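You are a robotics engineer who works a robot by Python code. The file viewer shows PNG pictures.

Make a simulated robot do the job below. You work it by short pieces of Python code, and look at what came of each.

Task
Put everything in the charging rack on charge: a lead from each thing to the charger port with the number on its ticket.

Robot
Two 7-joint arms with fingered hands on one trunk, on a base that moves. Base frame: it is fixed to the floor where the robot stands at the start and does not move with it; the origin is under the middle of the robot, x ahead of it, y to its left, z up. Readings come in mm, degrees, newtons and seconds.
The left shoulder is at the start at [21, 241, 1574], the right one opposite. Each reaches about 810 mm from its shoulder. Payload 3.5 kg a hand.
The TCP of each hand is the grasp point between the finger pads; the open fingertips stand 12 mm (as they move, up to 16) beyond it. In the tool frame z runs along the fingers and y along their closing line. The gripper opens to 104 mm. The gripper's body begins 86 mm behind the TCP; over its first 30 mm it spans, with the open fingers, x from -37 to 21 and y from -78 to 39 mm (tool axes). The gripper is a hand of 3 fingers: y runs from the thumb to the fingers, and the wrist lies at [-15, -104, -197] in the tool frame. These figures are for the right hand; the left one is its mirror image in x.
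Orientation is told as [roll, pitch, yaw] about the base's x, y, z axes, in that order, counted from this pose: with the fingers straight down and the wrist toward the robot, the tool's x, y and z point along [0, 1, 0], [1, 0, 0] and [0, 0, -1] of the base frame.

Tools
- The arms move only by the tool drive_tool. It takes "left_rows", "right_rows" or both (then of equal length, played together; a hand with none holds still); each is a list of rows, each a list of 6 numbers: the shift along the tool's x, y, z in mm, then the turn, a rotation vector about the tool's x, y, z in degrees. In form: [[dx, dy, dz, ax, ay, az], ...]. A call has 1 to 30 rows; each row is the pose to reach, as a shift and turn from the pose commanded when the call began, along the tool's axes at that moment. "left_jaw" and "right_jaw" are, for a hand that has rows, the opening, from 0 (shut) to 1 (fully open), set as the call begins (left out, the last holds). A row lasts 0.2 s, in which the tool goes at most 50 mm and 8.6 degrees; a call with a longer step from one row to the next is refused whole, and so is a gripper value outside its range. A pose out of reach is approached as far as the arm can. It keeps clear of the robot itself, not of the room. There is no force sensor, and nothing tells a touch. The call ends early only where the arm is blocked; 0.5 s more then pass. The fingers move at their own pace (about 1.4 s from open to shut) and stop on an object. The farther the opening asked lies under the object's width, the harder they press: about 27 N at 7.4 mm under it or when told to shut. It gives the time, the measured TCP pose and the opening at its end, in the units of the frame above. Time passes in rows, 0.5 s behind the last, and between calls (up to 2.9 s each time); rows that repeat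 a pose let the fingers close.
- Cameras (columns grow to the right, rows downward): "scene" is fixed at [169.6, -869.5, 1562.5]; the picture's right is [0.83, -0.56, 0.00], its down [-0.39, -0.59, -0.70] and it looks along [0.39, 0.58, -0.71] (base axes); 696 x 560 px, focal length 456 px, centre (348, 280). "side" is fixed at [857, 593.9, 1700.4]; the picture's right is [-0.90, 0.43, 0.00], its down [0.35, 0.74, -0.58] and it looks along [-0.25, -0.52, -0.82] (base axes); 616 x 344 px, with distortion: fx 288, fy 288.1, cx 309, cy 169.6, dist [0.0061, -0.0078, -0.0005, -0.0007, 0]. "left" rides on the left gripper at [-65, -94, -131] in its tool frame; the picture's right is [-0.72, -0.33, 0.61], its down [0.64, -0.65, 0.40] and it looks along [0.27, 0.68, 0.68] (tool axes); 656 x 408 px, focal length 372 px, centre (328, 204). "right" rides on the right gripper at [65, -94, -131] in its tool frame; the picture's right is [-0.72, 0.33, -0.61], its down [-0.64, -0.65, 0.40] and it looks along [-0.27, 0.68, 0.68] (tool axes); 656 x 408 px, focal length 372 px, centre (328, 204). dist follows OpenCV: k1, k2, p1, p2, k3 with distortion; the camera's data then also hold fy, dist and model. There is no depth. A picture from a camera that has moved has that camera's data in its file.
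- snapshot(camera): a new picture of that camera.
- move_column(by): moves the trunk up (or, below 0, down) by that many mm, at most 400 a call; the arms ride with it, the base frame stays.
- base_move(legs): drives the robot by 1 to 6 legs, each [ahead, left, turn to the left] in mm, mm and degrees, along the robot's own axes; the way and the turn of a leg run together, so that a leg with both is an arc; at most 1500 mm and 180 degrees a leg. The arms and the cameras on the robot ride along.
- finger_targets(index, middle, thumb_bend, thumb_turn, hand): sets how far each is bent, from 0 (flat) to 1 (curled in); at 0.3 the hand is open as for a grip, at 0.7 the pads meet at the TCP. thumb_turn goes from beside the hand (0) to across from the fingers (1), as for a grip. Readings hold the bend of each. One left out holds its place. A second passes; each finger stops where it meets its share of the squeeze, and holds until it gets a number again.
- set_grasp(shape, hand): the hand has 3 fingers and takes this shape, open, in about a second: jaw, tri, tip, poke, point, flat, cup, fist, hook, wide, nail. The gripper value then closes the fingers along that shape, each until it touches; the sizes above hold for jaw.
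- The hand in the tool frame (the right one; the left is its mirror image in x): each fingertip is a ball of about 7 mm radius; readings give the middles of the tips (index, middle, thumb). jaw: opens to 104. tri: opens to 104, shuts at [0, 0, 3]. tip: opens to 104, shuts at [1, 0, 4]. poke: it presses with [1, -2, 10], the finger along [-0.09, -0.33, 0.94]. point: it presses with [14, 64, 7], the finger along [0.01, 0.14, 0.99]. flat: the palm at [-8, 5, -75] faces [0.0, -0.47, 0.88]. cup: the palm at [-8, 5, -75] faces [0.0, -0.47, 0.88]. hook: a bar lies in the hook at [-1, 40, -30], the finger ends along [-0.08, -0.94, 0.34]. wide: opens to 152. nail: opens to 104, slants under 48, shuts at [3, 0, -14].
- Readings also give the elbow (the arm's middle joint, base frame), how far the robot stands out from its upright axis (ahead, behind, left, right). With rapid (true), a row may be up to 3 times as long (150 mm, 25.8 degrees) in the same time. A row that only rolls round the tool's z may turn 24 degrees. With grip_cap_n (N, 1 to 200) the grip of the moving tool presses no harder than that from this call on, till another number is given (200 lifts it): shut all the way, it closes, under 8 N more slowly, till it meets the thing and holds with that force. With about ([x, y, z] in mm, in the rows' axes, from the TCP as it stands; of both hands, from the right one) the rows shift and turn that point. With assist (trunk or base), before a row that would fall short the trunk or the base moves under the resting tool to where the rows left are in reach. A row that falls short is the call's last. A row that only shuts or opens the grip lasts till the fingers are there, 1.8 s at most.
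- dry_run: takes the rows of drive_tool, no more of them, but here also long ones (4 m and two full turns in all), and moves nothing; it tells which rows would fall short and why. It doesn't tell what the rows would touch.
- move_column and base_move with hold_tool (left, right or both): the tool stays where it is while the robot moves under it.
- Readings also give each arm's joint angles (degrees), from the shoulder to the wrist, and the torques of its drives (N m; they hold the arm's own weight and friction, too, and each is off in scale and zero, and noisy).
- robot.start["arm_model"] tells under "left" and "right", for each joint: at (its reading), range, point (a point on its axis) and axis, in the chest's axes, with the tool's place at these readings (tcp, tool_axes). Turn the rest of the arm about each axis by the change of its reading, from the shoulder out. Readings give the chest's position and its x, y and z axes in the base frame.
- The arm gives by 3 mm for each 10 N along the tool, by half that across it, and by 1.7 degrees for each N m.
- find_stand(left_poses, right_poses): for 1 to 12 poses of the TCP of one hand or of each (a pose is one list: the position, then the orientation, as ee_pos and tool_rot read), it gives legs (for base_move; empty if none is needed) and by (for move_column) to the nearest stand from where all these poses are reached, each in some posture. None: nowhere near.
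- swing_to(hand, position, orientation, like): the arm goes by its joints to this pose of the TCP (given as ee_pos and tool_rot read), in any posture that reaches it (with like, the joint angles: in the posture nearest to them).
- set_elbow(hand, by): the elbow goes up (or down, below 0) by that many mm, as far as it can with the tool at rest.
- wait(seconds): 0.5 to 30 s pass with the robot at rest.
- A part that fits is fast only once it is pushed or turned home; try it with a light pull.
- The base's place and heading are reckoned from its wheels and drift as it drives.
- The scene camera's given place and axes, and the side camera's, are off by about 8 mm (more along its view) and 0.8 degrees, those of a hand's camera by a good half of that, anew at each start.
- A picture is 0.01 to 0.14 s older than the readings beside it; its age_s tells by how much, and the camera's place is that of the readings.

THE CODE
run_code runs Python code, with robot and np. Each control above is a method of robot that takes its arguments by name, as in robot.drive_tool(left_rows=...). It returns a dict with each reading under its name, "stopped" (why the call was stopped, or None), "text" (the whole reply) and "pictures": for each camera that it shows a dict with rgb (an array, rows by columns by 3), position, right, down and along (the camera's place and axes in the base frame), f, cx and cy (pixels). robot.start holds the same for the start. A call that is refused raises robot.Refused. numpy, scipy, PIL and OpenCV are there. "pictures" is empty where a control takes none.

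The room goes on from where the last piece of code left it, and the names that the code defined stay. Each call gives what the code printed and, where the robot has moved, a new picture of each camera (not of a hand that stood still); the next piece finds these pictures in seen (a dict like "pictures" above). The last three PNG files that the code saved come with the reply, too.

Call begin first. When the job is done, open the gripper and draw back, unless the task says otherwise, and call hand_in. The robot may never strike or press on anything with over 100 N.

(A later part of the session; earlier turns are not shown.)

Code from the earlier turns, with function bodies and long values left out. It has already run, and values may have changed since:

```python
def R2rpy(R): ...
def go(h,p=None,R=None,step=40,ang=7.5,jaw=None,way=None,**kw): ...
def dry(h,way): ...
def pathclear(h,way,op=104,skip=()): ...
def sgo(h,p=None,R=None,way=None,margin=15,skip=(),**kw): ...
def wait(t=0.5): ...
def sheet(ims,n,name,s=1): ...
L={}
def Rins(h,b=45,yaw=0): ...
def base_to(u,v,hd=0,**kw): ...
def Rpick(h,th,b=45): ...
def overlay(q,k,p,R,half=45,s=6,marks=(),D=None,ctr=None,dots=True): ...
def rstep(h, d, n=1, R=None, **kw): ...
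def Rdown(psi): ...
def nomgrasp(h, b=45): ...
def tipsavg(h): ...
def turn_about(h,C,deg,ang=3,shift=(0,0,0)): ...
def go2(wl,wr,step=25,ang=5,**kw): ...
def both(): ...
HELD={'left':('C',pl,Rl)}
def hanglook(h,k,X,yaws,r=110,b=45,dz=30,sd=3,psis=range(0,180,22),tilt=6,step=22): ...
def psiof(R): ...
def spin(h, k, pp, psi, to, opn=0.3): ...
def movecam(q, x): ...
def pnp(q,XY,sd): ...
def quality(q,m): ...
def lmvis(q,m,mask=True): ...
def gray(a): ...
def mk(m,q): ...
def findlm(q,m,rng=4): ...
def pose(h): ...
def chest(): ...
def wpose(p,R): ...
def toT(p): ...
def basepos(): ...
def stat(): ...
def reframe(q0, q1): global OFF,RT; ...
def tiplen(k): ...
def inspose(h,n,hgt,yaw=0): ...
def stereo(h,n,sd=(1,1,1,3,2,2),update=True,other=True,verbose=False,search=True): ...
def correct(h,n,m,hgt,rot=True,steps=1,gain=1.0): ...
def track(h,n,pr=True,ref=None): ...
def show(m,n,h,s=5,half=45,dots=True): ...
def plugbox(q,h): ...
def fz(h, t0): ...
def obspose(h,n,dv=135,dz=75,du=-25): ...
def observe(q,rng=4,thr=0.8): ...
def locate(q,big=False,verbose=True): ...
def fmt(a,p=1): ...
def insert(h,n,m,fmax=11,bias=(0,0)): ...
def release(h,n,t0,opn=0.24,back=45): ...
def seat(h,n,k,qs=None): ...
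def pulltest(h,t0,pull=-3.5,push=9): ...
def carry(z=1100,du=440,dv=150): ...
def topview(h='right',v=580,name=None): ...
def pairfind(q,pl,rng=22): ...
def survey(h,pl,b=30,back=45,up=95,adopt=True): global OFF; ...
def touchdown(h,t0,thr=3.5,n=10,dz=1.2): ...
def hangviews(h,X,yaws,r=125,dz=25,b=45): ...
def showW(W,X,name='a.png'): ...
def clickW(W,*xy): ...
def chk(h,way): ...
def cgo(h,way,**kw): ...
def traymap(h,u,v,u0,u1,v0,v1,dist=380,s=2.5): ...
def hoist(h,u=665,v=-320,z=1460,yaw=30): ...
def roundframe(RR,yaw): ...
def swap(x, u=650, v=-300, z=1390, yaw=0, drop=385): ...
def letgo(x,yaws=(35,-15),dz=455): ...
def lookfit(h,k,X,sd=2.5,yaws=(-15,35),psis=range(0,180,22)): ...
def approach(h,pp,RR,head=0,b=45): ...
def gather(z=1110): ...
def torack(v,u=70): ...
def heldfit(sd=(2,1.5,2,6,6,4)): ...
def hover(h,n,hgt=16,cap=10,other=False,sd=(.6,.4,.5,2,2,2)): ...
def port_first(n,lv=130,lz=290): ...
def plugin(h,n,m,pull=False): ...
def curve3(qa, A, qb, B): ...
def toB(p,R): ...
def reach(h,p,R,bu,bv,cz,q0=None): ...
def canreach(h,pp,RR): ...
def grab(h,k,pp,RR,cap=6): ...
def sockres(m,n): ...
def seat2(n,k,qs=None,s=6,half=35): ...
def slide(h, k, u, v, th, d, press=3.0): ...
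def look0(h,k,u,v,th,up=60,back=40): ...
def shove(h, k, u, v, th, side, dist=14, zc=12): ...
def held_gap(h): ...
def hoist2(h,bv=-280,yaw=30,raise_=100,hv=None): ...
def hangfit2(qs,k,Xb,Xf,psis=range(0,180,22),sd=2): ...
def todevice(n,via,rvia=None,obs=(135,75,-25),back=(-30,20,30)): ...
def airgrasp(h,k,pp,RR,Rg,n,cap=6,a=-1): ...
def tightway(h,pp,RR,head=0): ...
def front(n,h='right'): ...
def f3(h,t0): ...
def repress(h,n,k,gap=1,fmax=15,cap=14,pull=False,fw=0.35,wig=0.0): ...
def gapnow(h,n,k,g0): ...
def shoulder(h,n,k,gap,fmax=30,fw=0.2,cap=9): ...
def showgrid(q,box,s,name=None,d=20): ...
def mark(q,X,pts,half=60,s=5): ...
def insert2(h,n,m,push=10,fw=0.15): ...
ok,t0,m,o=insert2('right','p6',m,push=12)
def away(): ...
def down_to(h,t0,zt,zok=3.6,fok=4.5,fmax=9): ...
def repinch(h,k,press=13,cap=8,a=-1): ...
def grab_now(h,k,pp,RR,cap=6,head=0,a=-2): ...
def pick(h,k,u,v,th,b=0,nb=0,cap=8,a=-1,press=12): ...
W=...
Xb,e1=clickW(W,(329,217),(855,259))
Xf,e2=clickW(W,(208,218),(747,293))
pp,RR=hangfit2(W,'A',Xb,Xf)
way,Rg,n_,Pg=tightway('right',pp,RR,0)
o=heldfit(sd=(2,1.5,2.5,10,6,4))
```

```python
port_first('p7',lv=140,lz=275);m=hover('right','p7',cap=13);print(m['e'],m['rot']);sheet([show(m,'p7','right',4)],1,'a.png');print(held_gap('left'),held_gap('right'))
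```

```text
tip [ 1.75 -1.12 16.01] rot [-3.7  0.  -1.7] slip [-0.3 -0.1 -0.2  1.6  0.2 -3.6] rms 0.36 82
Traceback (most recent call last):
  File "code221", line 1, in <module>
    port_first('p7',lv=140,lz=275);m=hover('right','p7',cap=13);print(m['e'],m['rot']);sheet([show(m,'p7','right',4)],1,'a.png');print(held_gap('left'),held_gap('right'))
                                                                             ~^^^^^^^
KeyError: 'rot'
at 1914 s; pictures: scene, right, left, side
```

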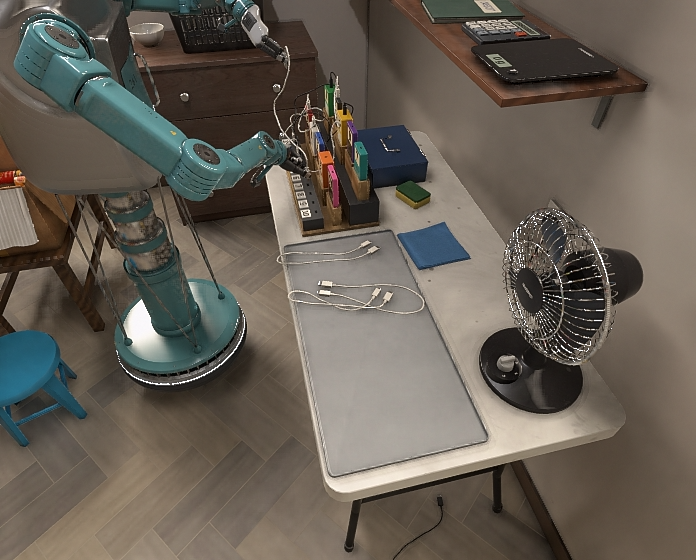

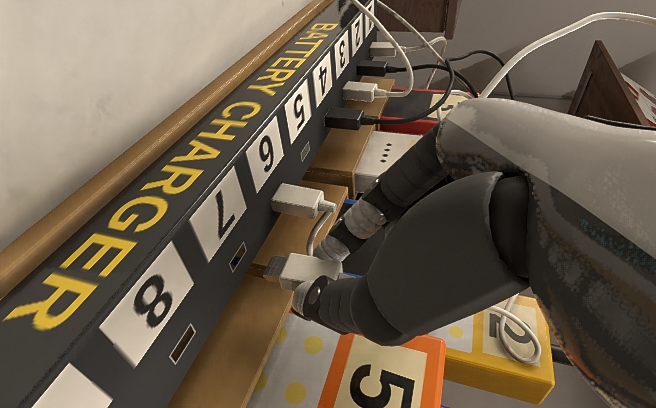

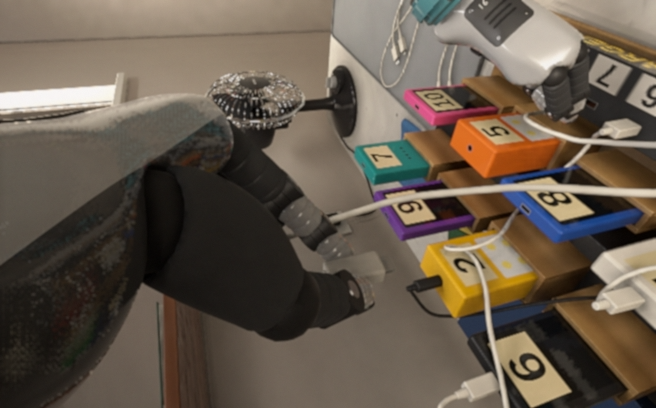

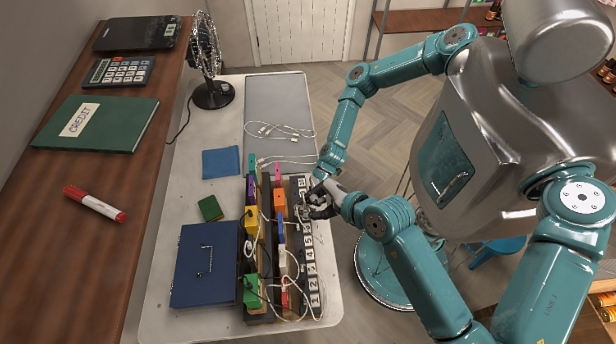

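```python
ok,t0,m,o=insert2('right','p7',m,push=12);sheet(o,len(o),'a.png');print(ok,held_gap('right'),held_gap('left'))
```

```text
aim [-1.1 -0.5 4.8] [-0.0 0.1 2.1] lm 8
[0.1 0.4 0.3] f1 s[0 -0] | [0.0 0.1 -0.8] f2 s[0 -0] | [-0.2 0.2 -1.7] f4 s[1 0] | [-0.2 0.4 -2.3] f4 s[1 1] | [-0.7 0.5 -3.4] f6 s[2 1] | [-0.8 1.0 -4.1] f7 s[1 2]
push [0.8 1.7 -14.5] f11 [1 -1 12] s [8 2]
True 12.0 12.3
at 1919 s; pictures: scene, right, side, a.png
```

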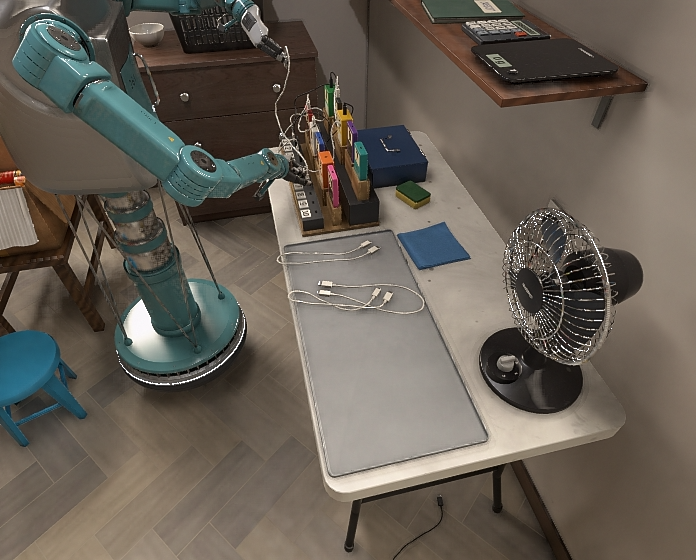

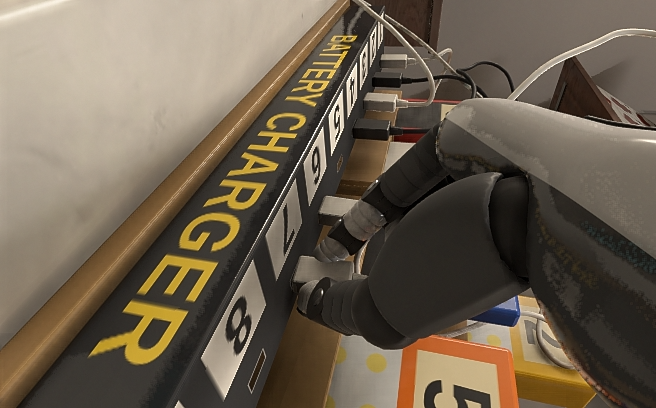

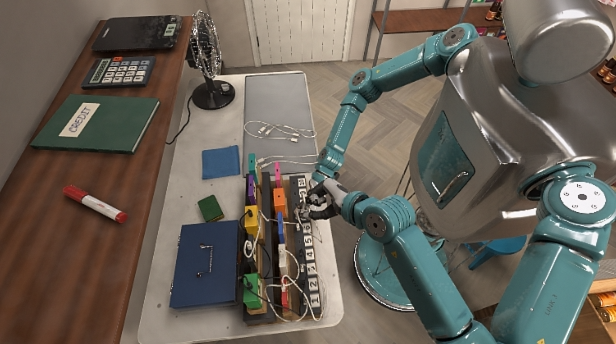

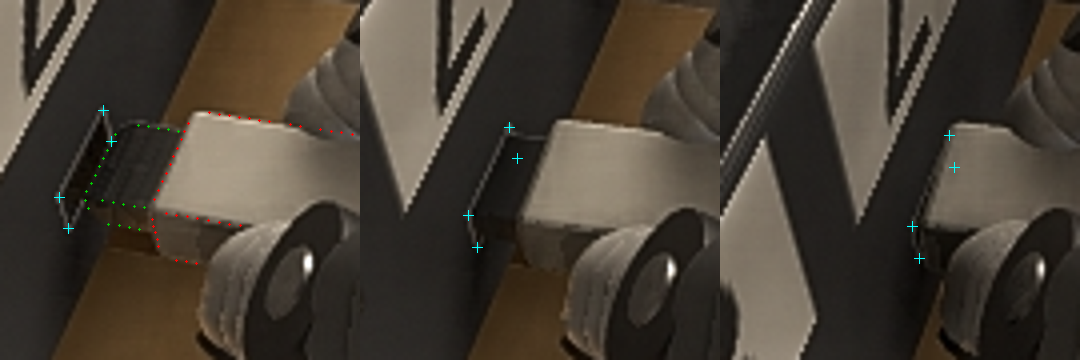

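```python
release('right','p7',t0);rstep('right',[-10,0,22],2);wait(.5);HELD['right']=None
o=seat2('p7','A');sheet(o,4,'a.png');print(held_gap('left'))
```

```text
seat p7 base [-0.18, -0.11, 0.5] rot [ 2.   1.2 -2.2] 0.24 220 [15, 7]
12.3
at 1926 s; pictures: scene, right, side, a.png
```

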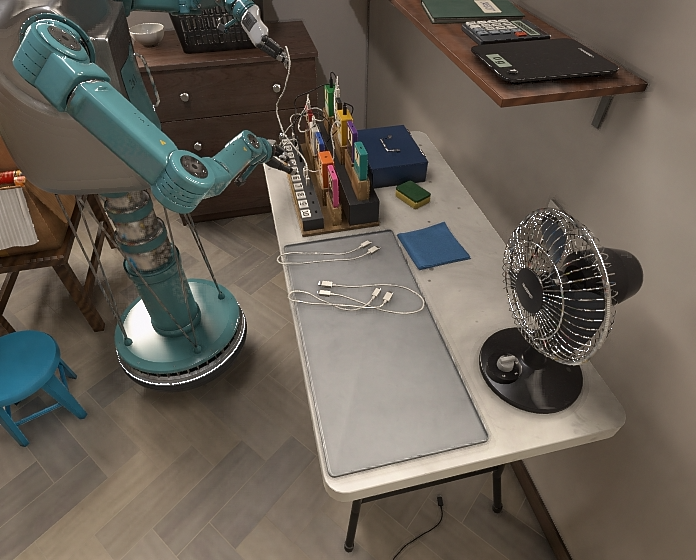

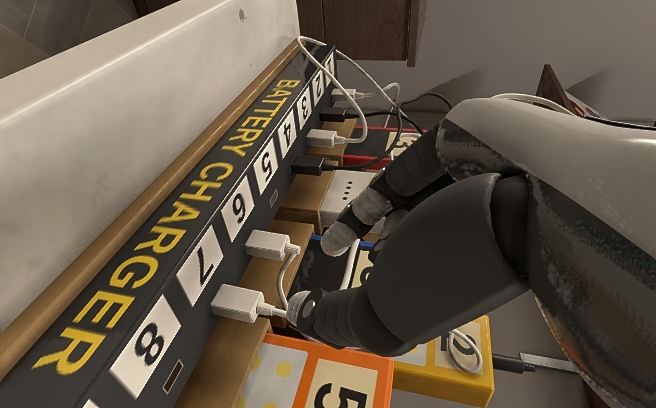

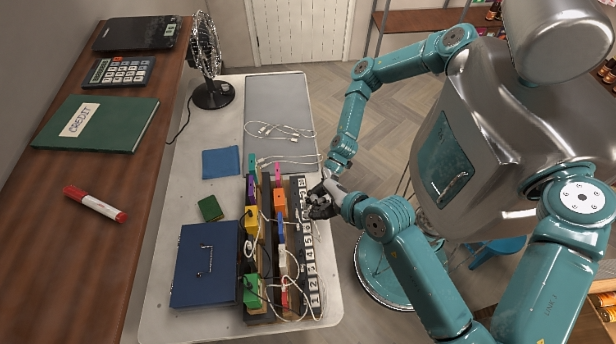

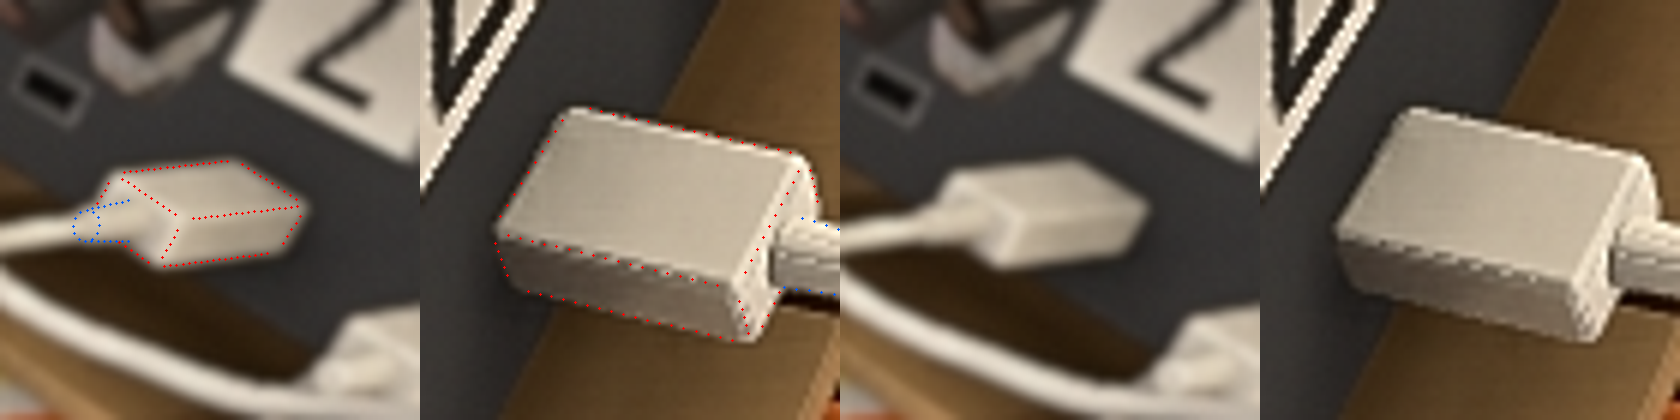

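```python
P,R=inspose('left','teal',16);via=[(620,470,1130),(690,440,1110),(715,436,1050),(705,380,1045)]
print(dry('left',[(np.array(p,float),R) for p in via]+[(P+[-30,20,30],R),(P,R),(P-[0,0,28],R)])[:300])
Po,Ro=obspose('right','teal',135,75,-25);print(Po,R2rpy(Ro));print(dry('right',[(np.array([497,380,880.]),Rins('right')),(np.array([540,220,1040.]),Rins('right')),(Po,Ro)])[:300])
```

```text
every row is in reach
left fingertips at the last pose, as now bent (base frame): [[750.0, -41.0, 973.0], [721.0, -10.0, 1021.0], [760.0, -20.0, 974.0]]
[ 695.2  156.5 1038.4] [-45.   0.  90.]
every row is in reach
right fingertips at the last pose, as now bent (base frame): [[689.0, -123.0, 1035.0], [652.0, -132.0, 1078.0], [672.0, -159.0, 1036.0]]
at 1926 s; pictures: scene, side
```

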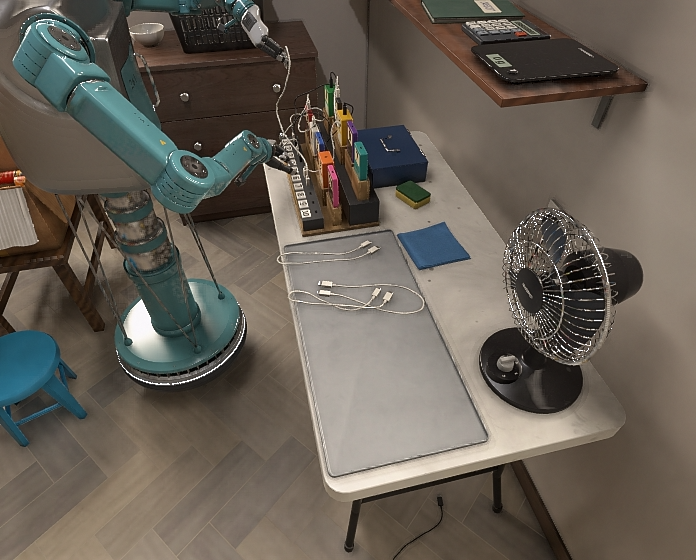

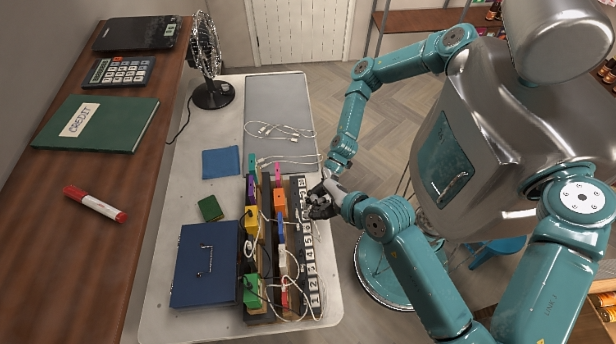

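```python
Rr=Rins('right');pr_=pose('right')[0];print(pr_)
cgo('right',[([497,pr_[1]-35,880],Rr),([495,260,970],Rr),([540,200,1040],Rr)],step=24)
wl=[(np.array(p,float),R) for p in via[:3]];print(pathclear('left',wl,10,()))
go('left',way=wl,step=14);wait(1);print(held_gap('left'))
ql,qr=both();sheet([ql,qr],2,'a.png')
```

```text
[544.2 408.9 860.8]
(54.6, 'back')
go err left 3.8 0.6
12.3
at 1935 s; pictures: scene, right, left, side, a.png
```

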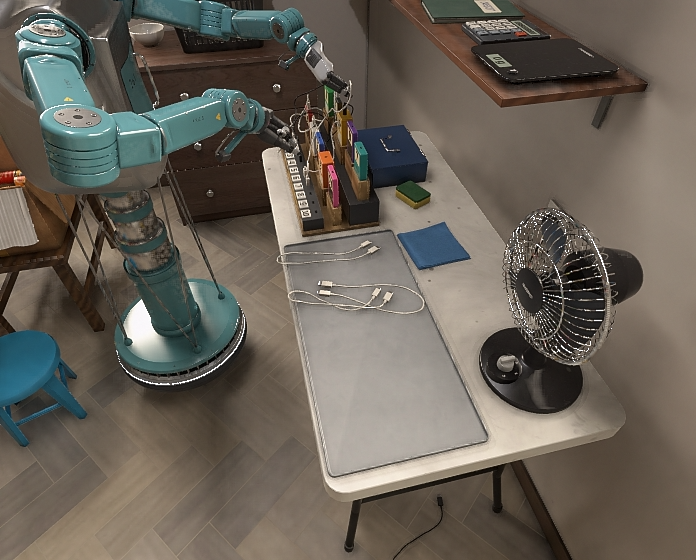

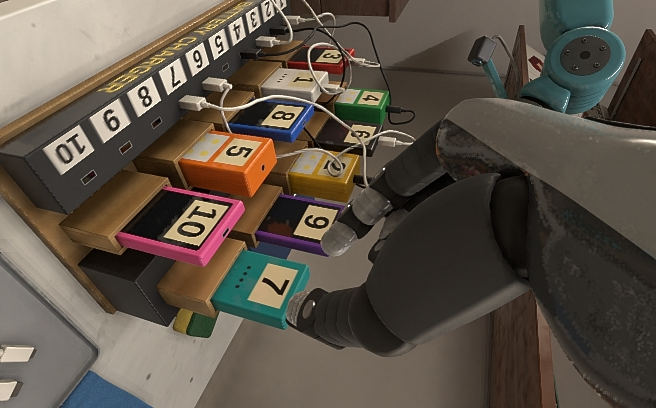

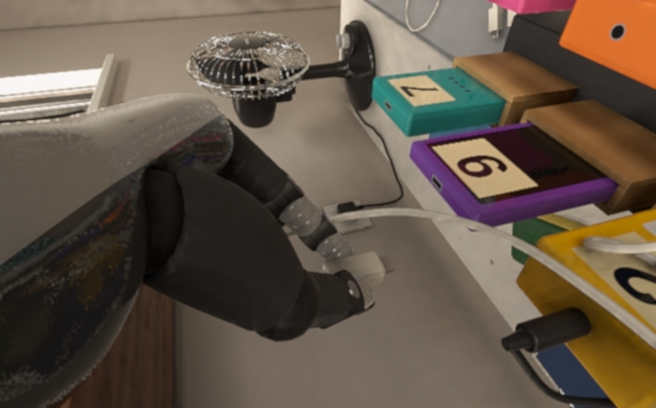

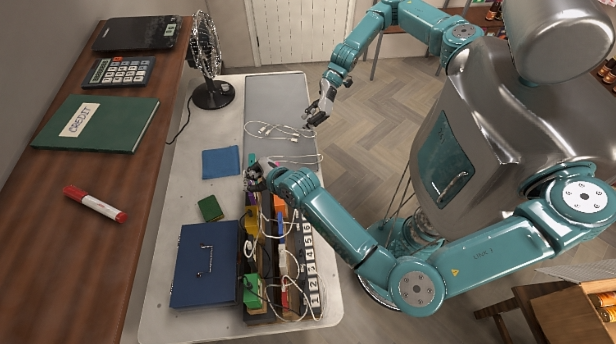

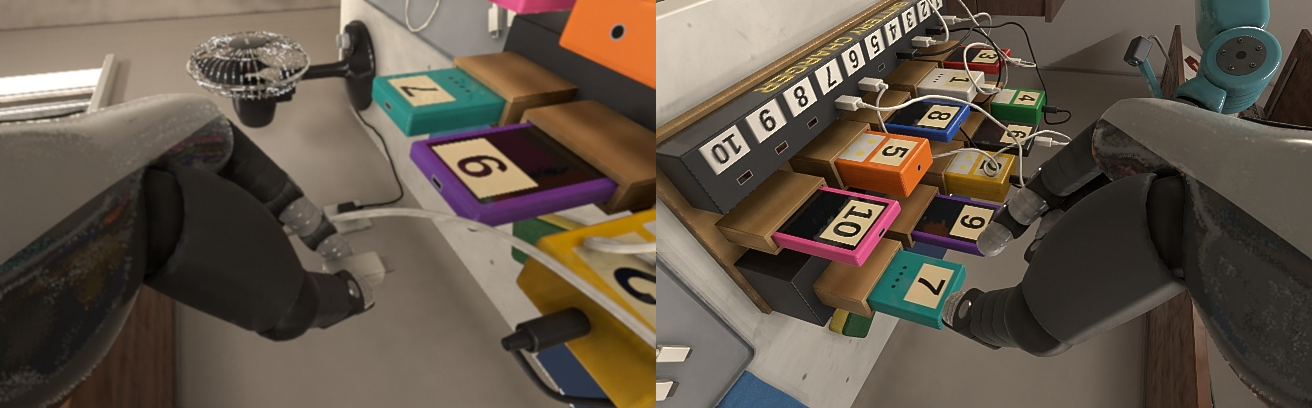

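```python
a=pose('right')[0];wl=[(np.array((715,380,1040),float),R),(P+[-10,25,35],R),(P+[0,-3,15],R)];wr=[(a+(Po-a)*i/3+[0,0,25*np.sin(np.pi*i/3)],Ro) for i in (1,2,3)]
chk('left',wl);chk('right',wr);print(pathclear('right',wr,26,()),pathclear('left',wl,10,()))
go2(wl,wr,step=14);go('left',P,R,step=8);m=hover('left','teal',other=True,sd=(1,.8,.8,3,3,3));sockres(m,'teal');sheet([show(m,'teal','left',4)],1,'a.png');print(held_gap('left'))
```

```text
(73.2, 'back') (24.5, 'back')
tip [-0.58  1.46 15.88] rot [ 0.7 -0.5 -0.7] slip [-0.1  0.   0.1  0.8 -0.5  0.9] rms 0.32 88
left socket off [0.07, -0.05, 0.0] 0.94
right socket off [0.03, 0.23, 0.0] 0.93
10.8
at 1940 s; pictures: scene, right, left, side, a.png
```

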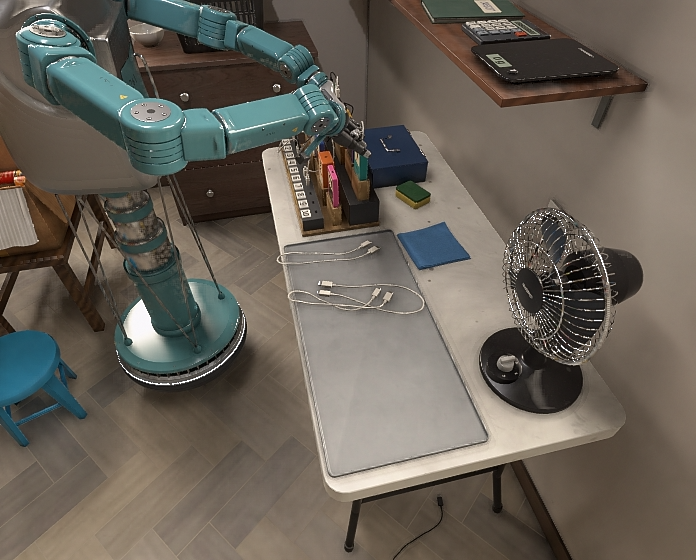

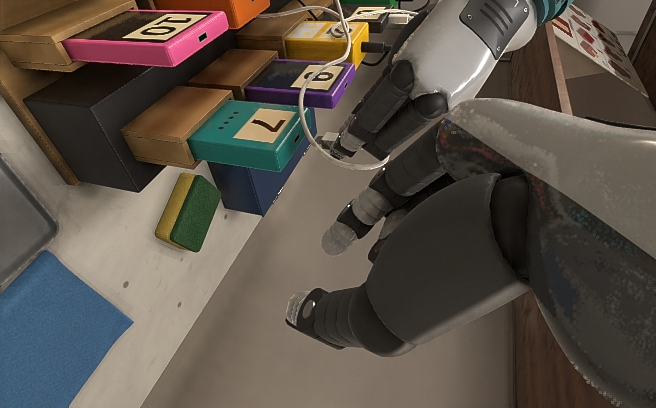

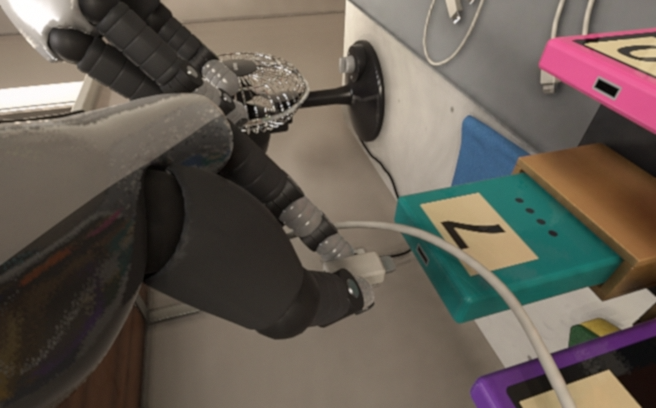

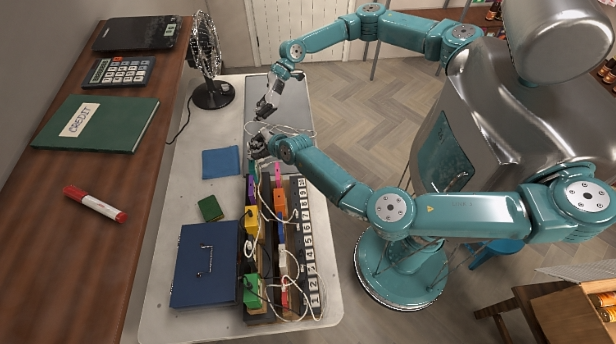

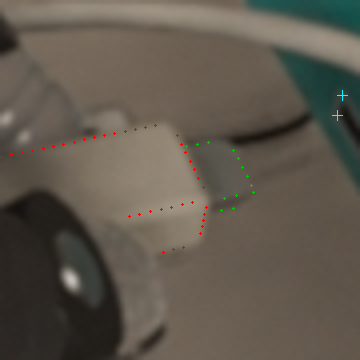

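```python
ok,t0,m,o=plugin('left','teal',m);print(ok)
if ok: o=o[:2]+seat2('teal','C')
sheet([x.resize((360,360)) for x in o],3,'a.png')
```

```text
aim [0.2 -0.4 4.9] [0.2 -0.7 2.4] [0.2 -0.7 1.1] [0.3 0.3 2.1] lm 3
[0.3 0.2 1.4] f0 s[-0 0] | [0.1 -0.1 -0.7] f1 s[-1 0] | [-0.1 -0.2 -0.7] f2 s[-1 0] | [-0.2 -0.1 -1.6] f3 s[-1 0] | [-0.3 -0.3 -1.9] f4 s[-1 1] | [-0.3 -0.1 -2.7] f5 s[-2 0] | [-0.5 -0.4 -4.3] f7 s[-3 1] | [-0.4 -0.3 -5.2] f8 s[-4 0] | [-0.7 0.4 -6.3] f7 s[-3 1] | [0.7 -0.1 -8.2] f8 s[-3 -0] | [0.7 -0.5 -8.2] f8 s[-3 -0] | [-0.2 0.1 -8.7] f11 s[-5 0] | [0.5 -0.5 -10.2] f12 s[-7 0]
seat teal gap 0.52 0.4 101
True
seat teal base [-0.5, 0.07, 0.55] rot [0.5 0.2 0. ] 0.38 206 [1, 4]
at 1956 s; pictures: scene, left, side, a.png
```

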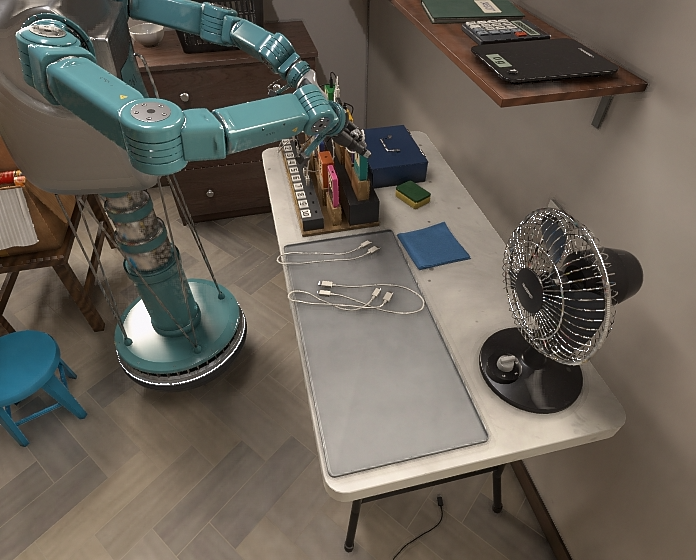

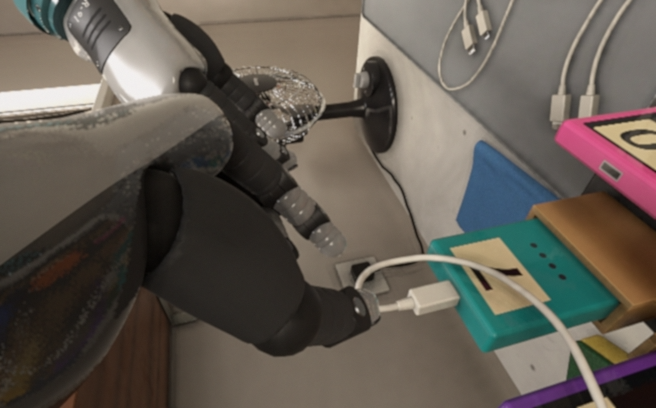

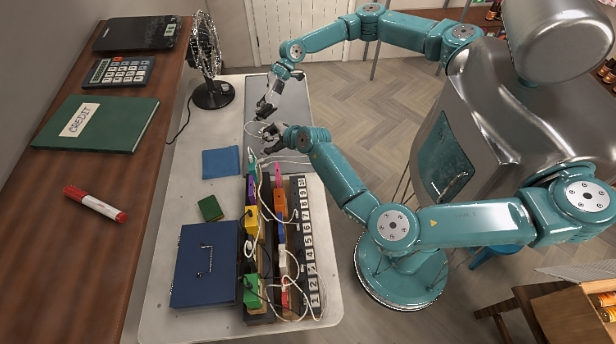

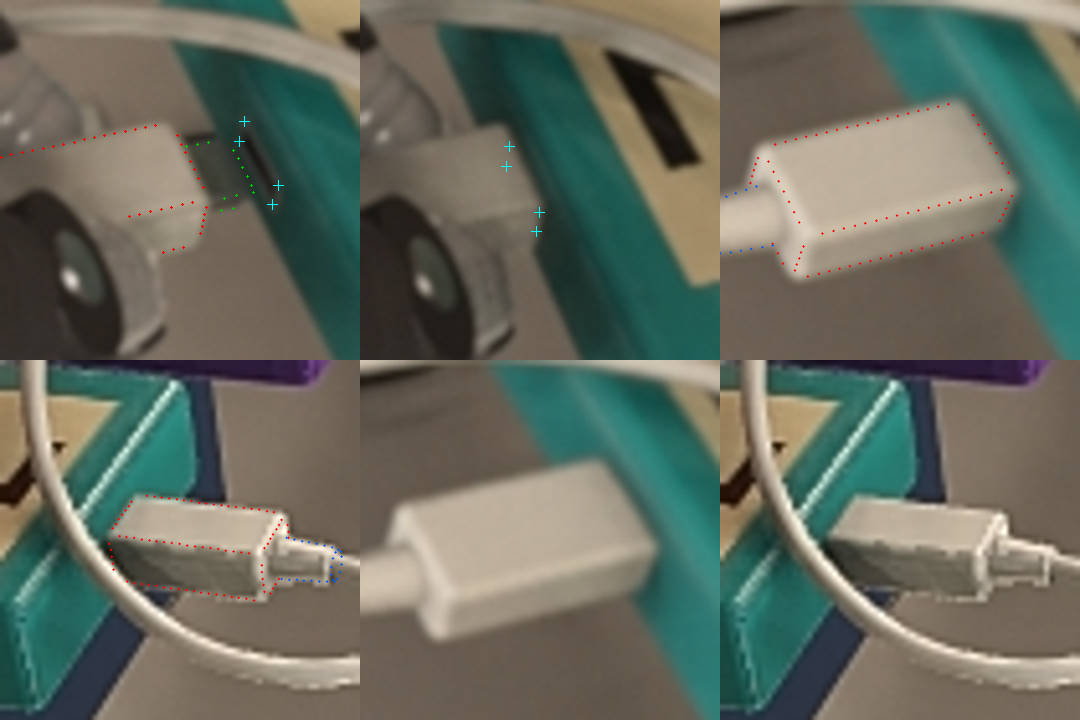

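```python
away(); wait(.5); ql,qr=both()
sheet([ql,qr],2,'a.png')
```

```text
at 1960 s; pictures: scene, right, left, side, a.png
```

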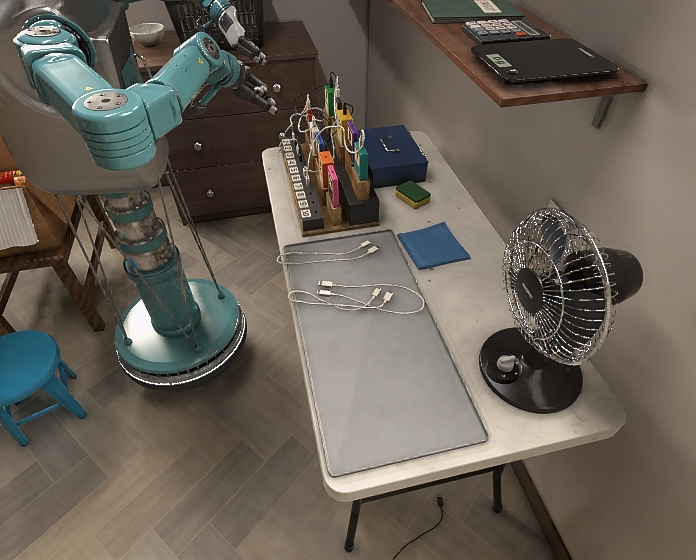

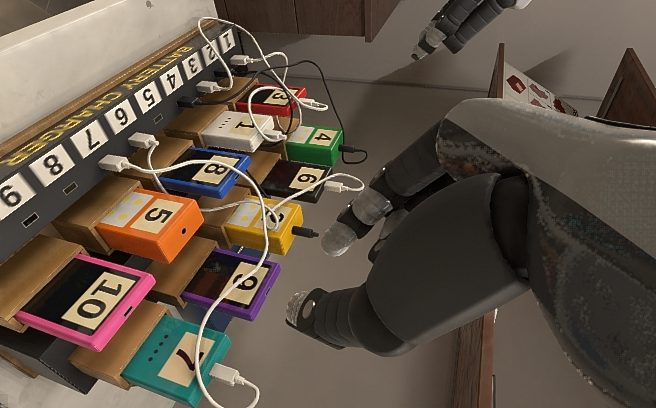

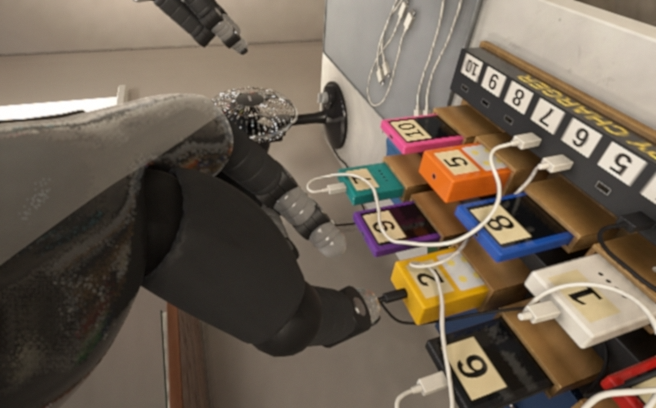

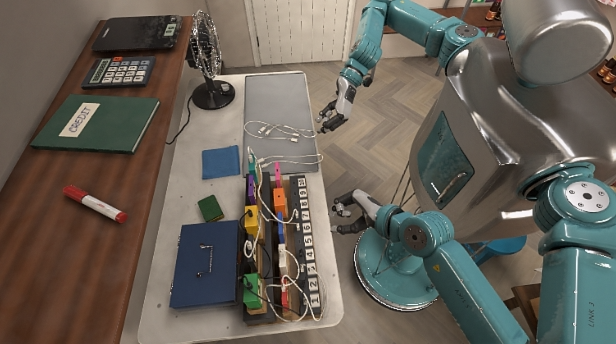

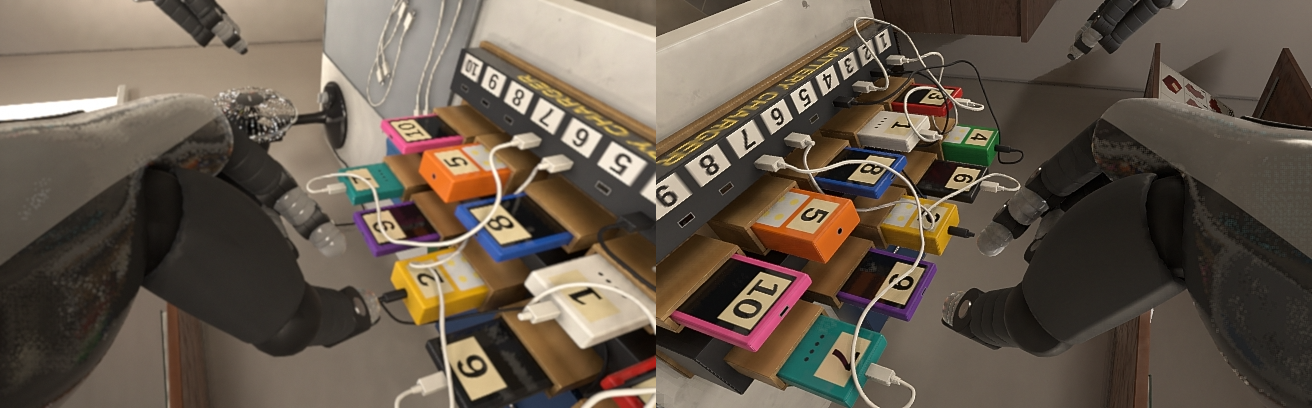

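```python
base_to(70,basepos()[0][1]);base_to(70,-20);base_to(170,-20)
q,im=traymap('right',650,40,480,820,-120,220);im.save('a.png');print(basepos(),chest()[0])
```

```text
(array([169. , -19.8]), 0.825877835594472) [ 198.   -21.7 1262.4]
at 1968 s; pictures: scene, right, left, side, a.png
```

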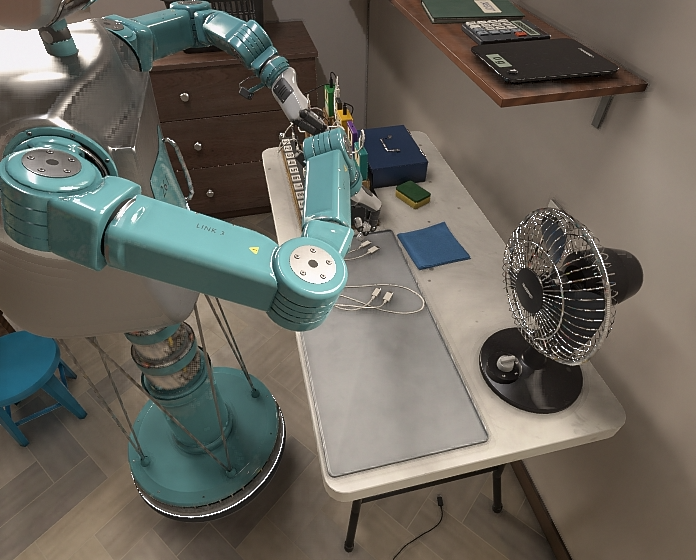

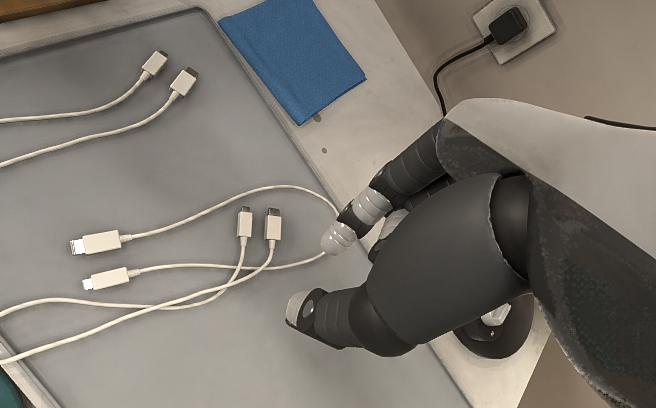

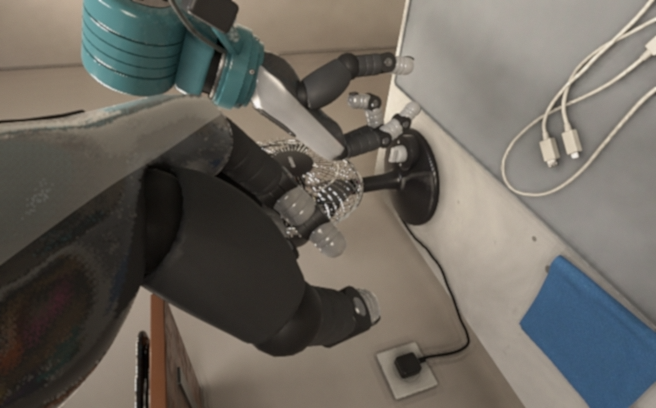

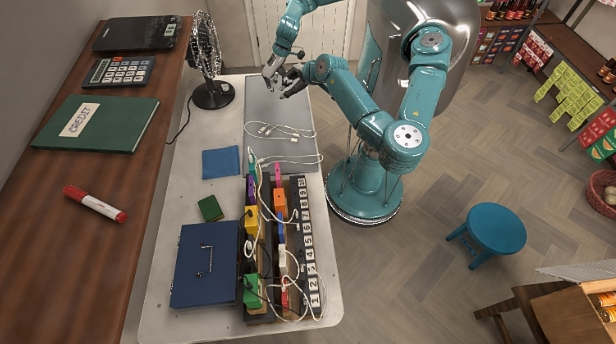

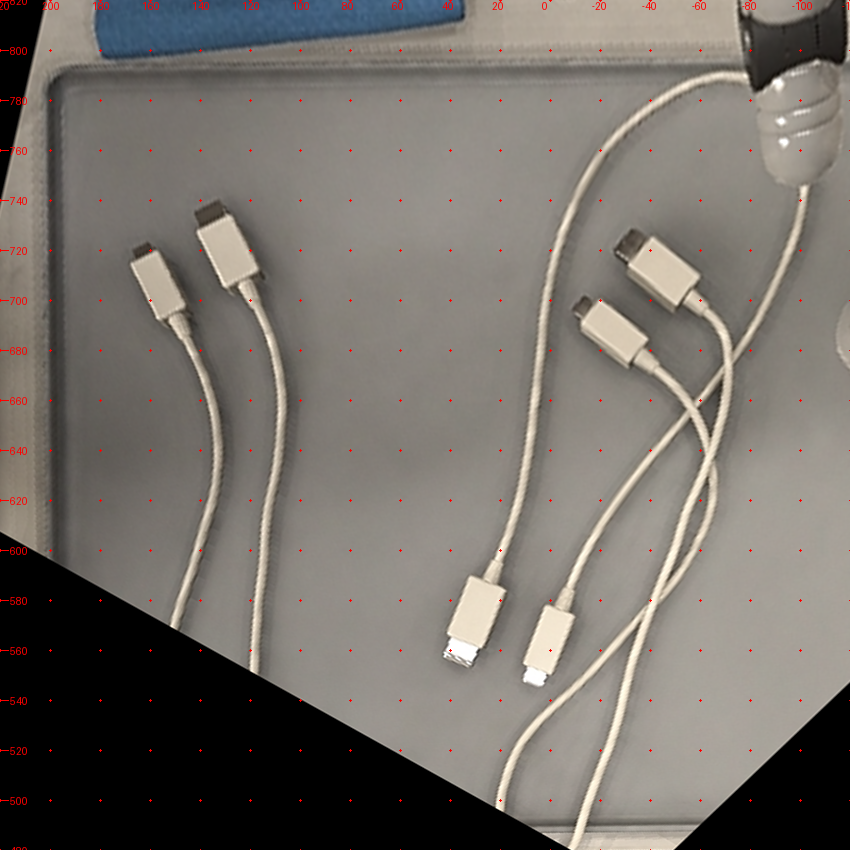

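```python
R_=Rpick('right',48,0);print(R_[:,1],dry('right',[(np.array([690,-70,850.]),R_),(np.array([712,-45,748.]),R_)])[:200])
print(pose('left')[0])
```

```text
[ 0.7 -0.7  0. ] every row is in reach
right fingertips at the last pose, as now bent (base frame): [[617.0, -348.0, 744.0], [599.0, -329.0, 795.0], [601.0, -311.0, 745.0]]
[ 606.9  129.9 1099.6]
at 1968 s; pictures: scene, side
```

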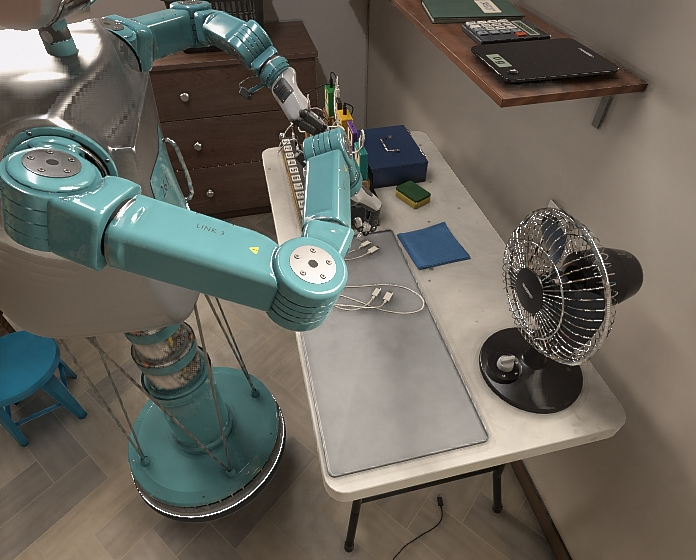

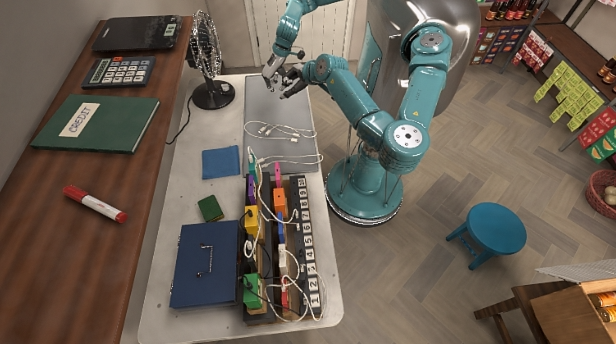

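```python
sgo('left',np.array([580,230,1150.]),Rins('left'))
u,v,th,im=look0('right','A',712,-45,48,up=35,back=32);print(u,v,th)
o=pick('right','A',u,v,th%360,nb=-1);sheet([im.resize((400,400))]+o,4,'a.png')
```

```text
go err left 3.8 0.1
plug [712.3 -45.9 747.9] 49.7 4.69 0.34 140
712.296256249615 -45.85618758350864 49.72840406294703
plug [712.1 -46.2 747.9] 49.5 4.67 0.33 139
plug [712.4 -45.4 747.9] 49.5 4.16 0.31 125
down 4.9:0 3.1:0
down 2.5:-0 2.5:3 3.6:6 3.3:10 2.4:11 0.7:10 0.9:13
at [2.3 2.7 0.9]
gap 16.1 [[-0.2, 14.3, 2.3], [-8.2, -4.0, -58.2], [0.2, -12.4, 2.0]]
held right offs(a,w,n) [-1.9  1.4  3. ] rot [-0.3  2.5 -1.7] 3.2 0.39 59 [0.5 1.  1.3 2.5 1.9 1.5]
at 1989 s; pictures: scene, right, left, side, a.png
```

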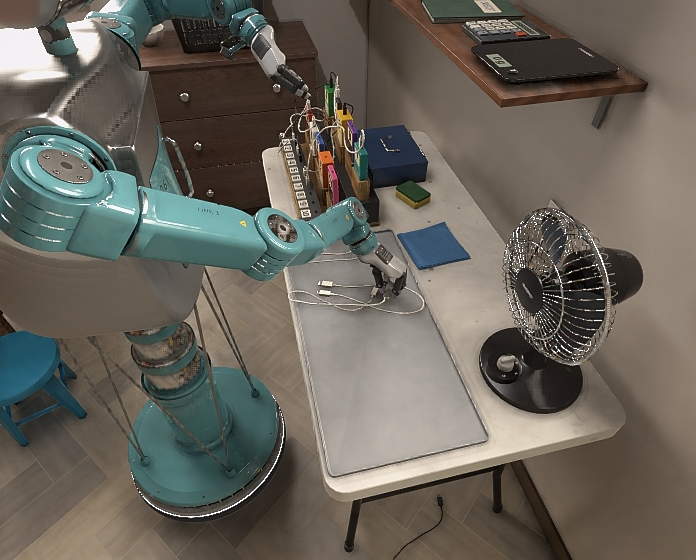

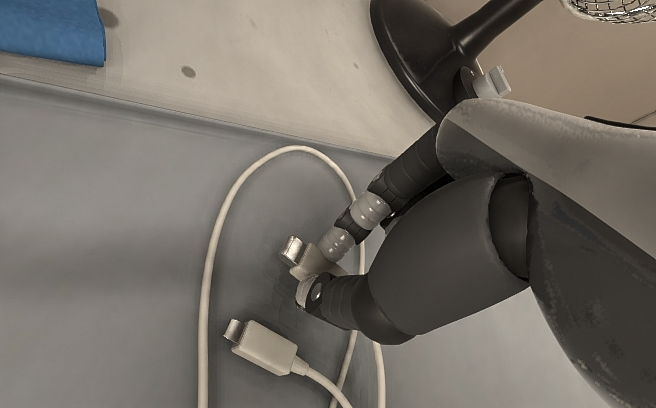

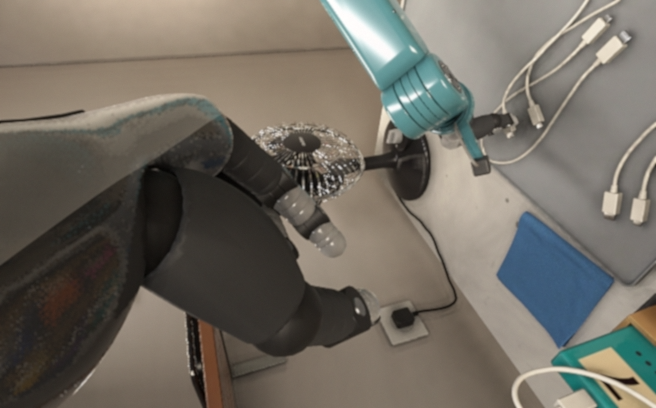

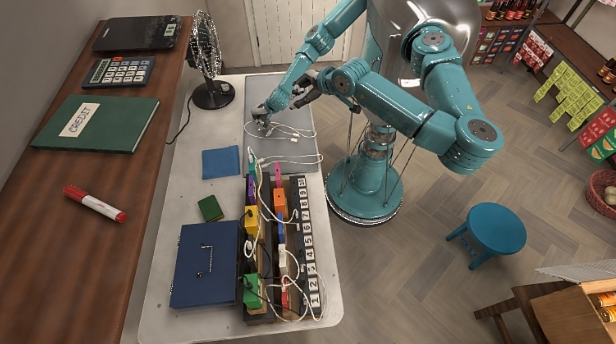

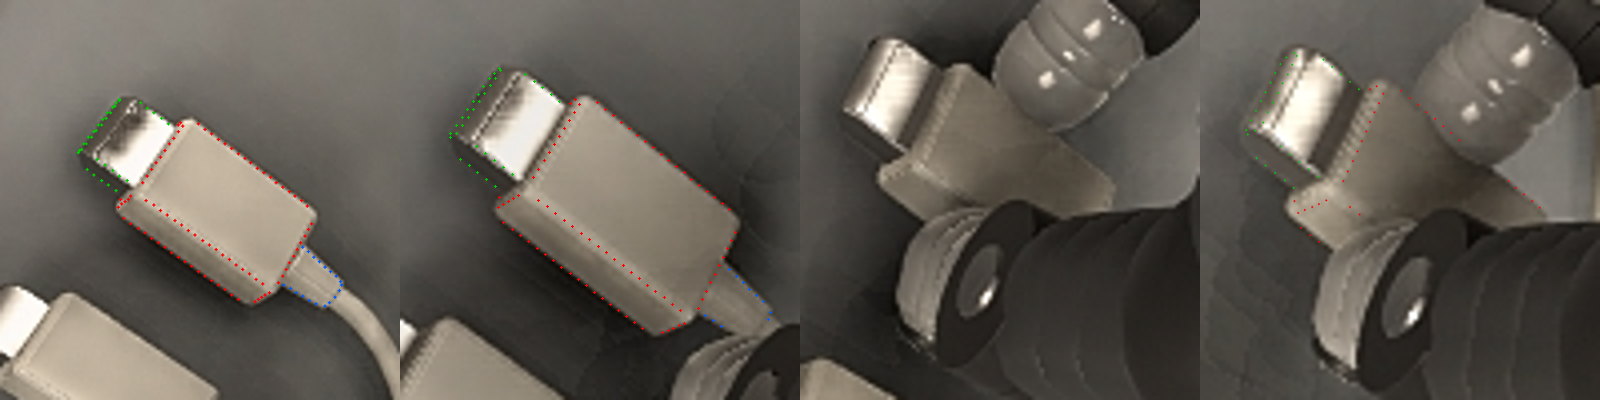

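```python
X=hoist2('right',bv=-150,hv=0,raise_=0);print(X,basepos(),chest()[0])
p_,R_=pose('right');go('right',p_+[-25,0,35],R_,step=8);wait(2);X=X+[-25,0,35]
W=hangviews('left',X+[10,0,15],(10,-35)); showW(W,X+[10,0,15])
```

```text
gap 15.2
go err right 5.6 0.6
gap 16.2
[ 669.2 -127.5  936.2] (array([ 147.2, -151.9]), 0.32587783559447203) [ 178.9 -148.2 1261.3]
at 2012 s; pictures: scene, right, left, side, a.png
```

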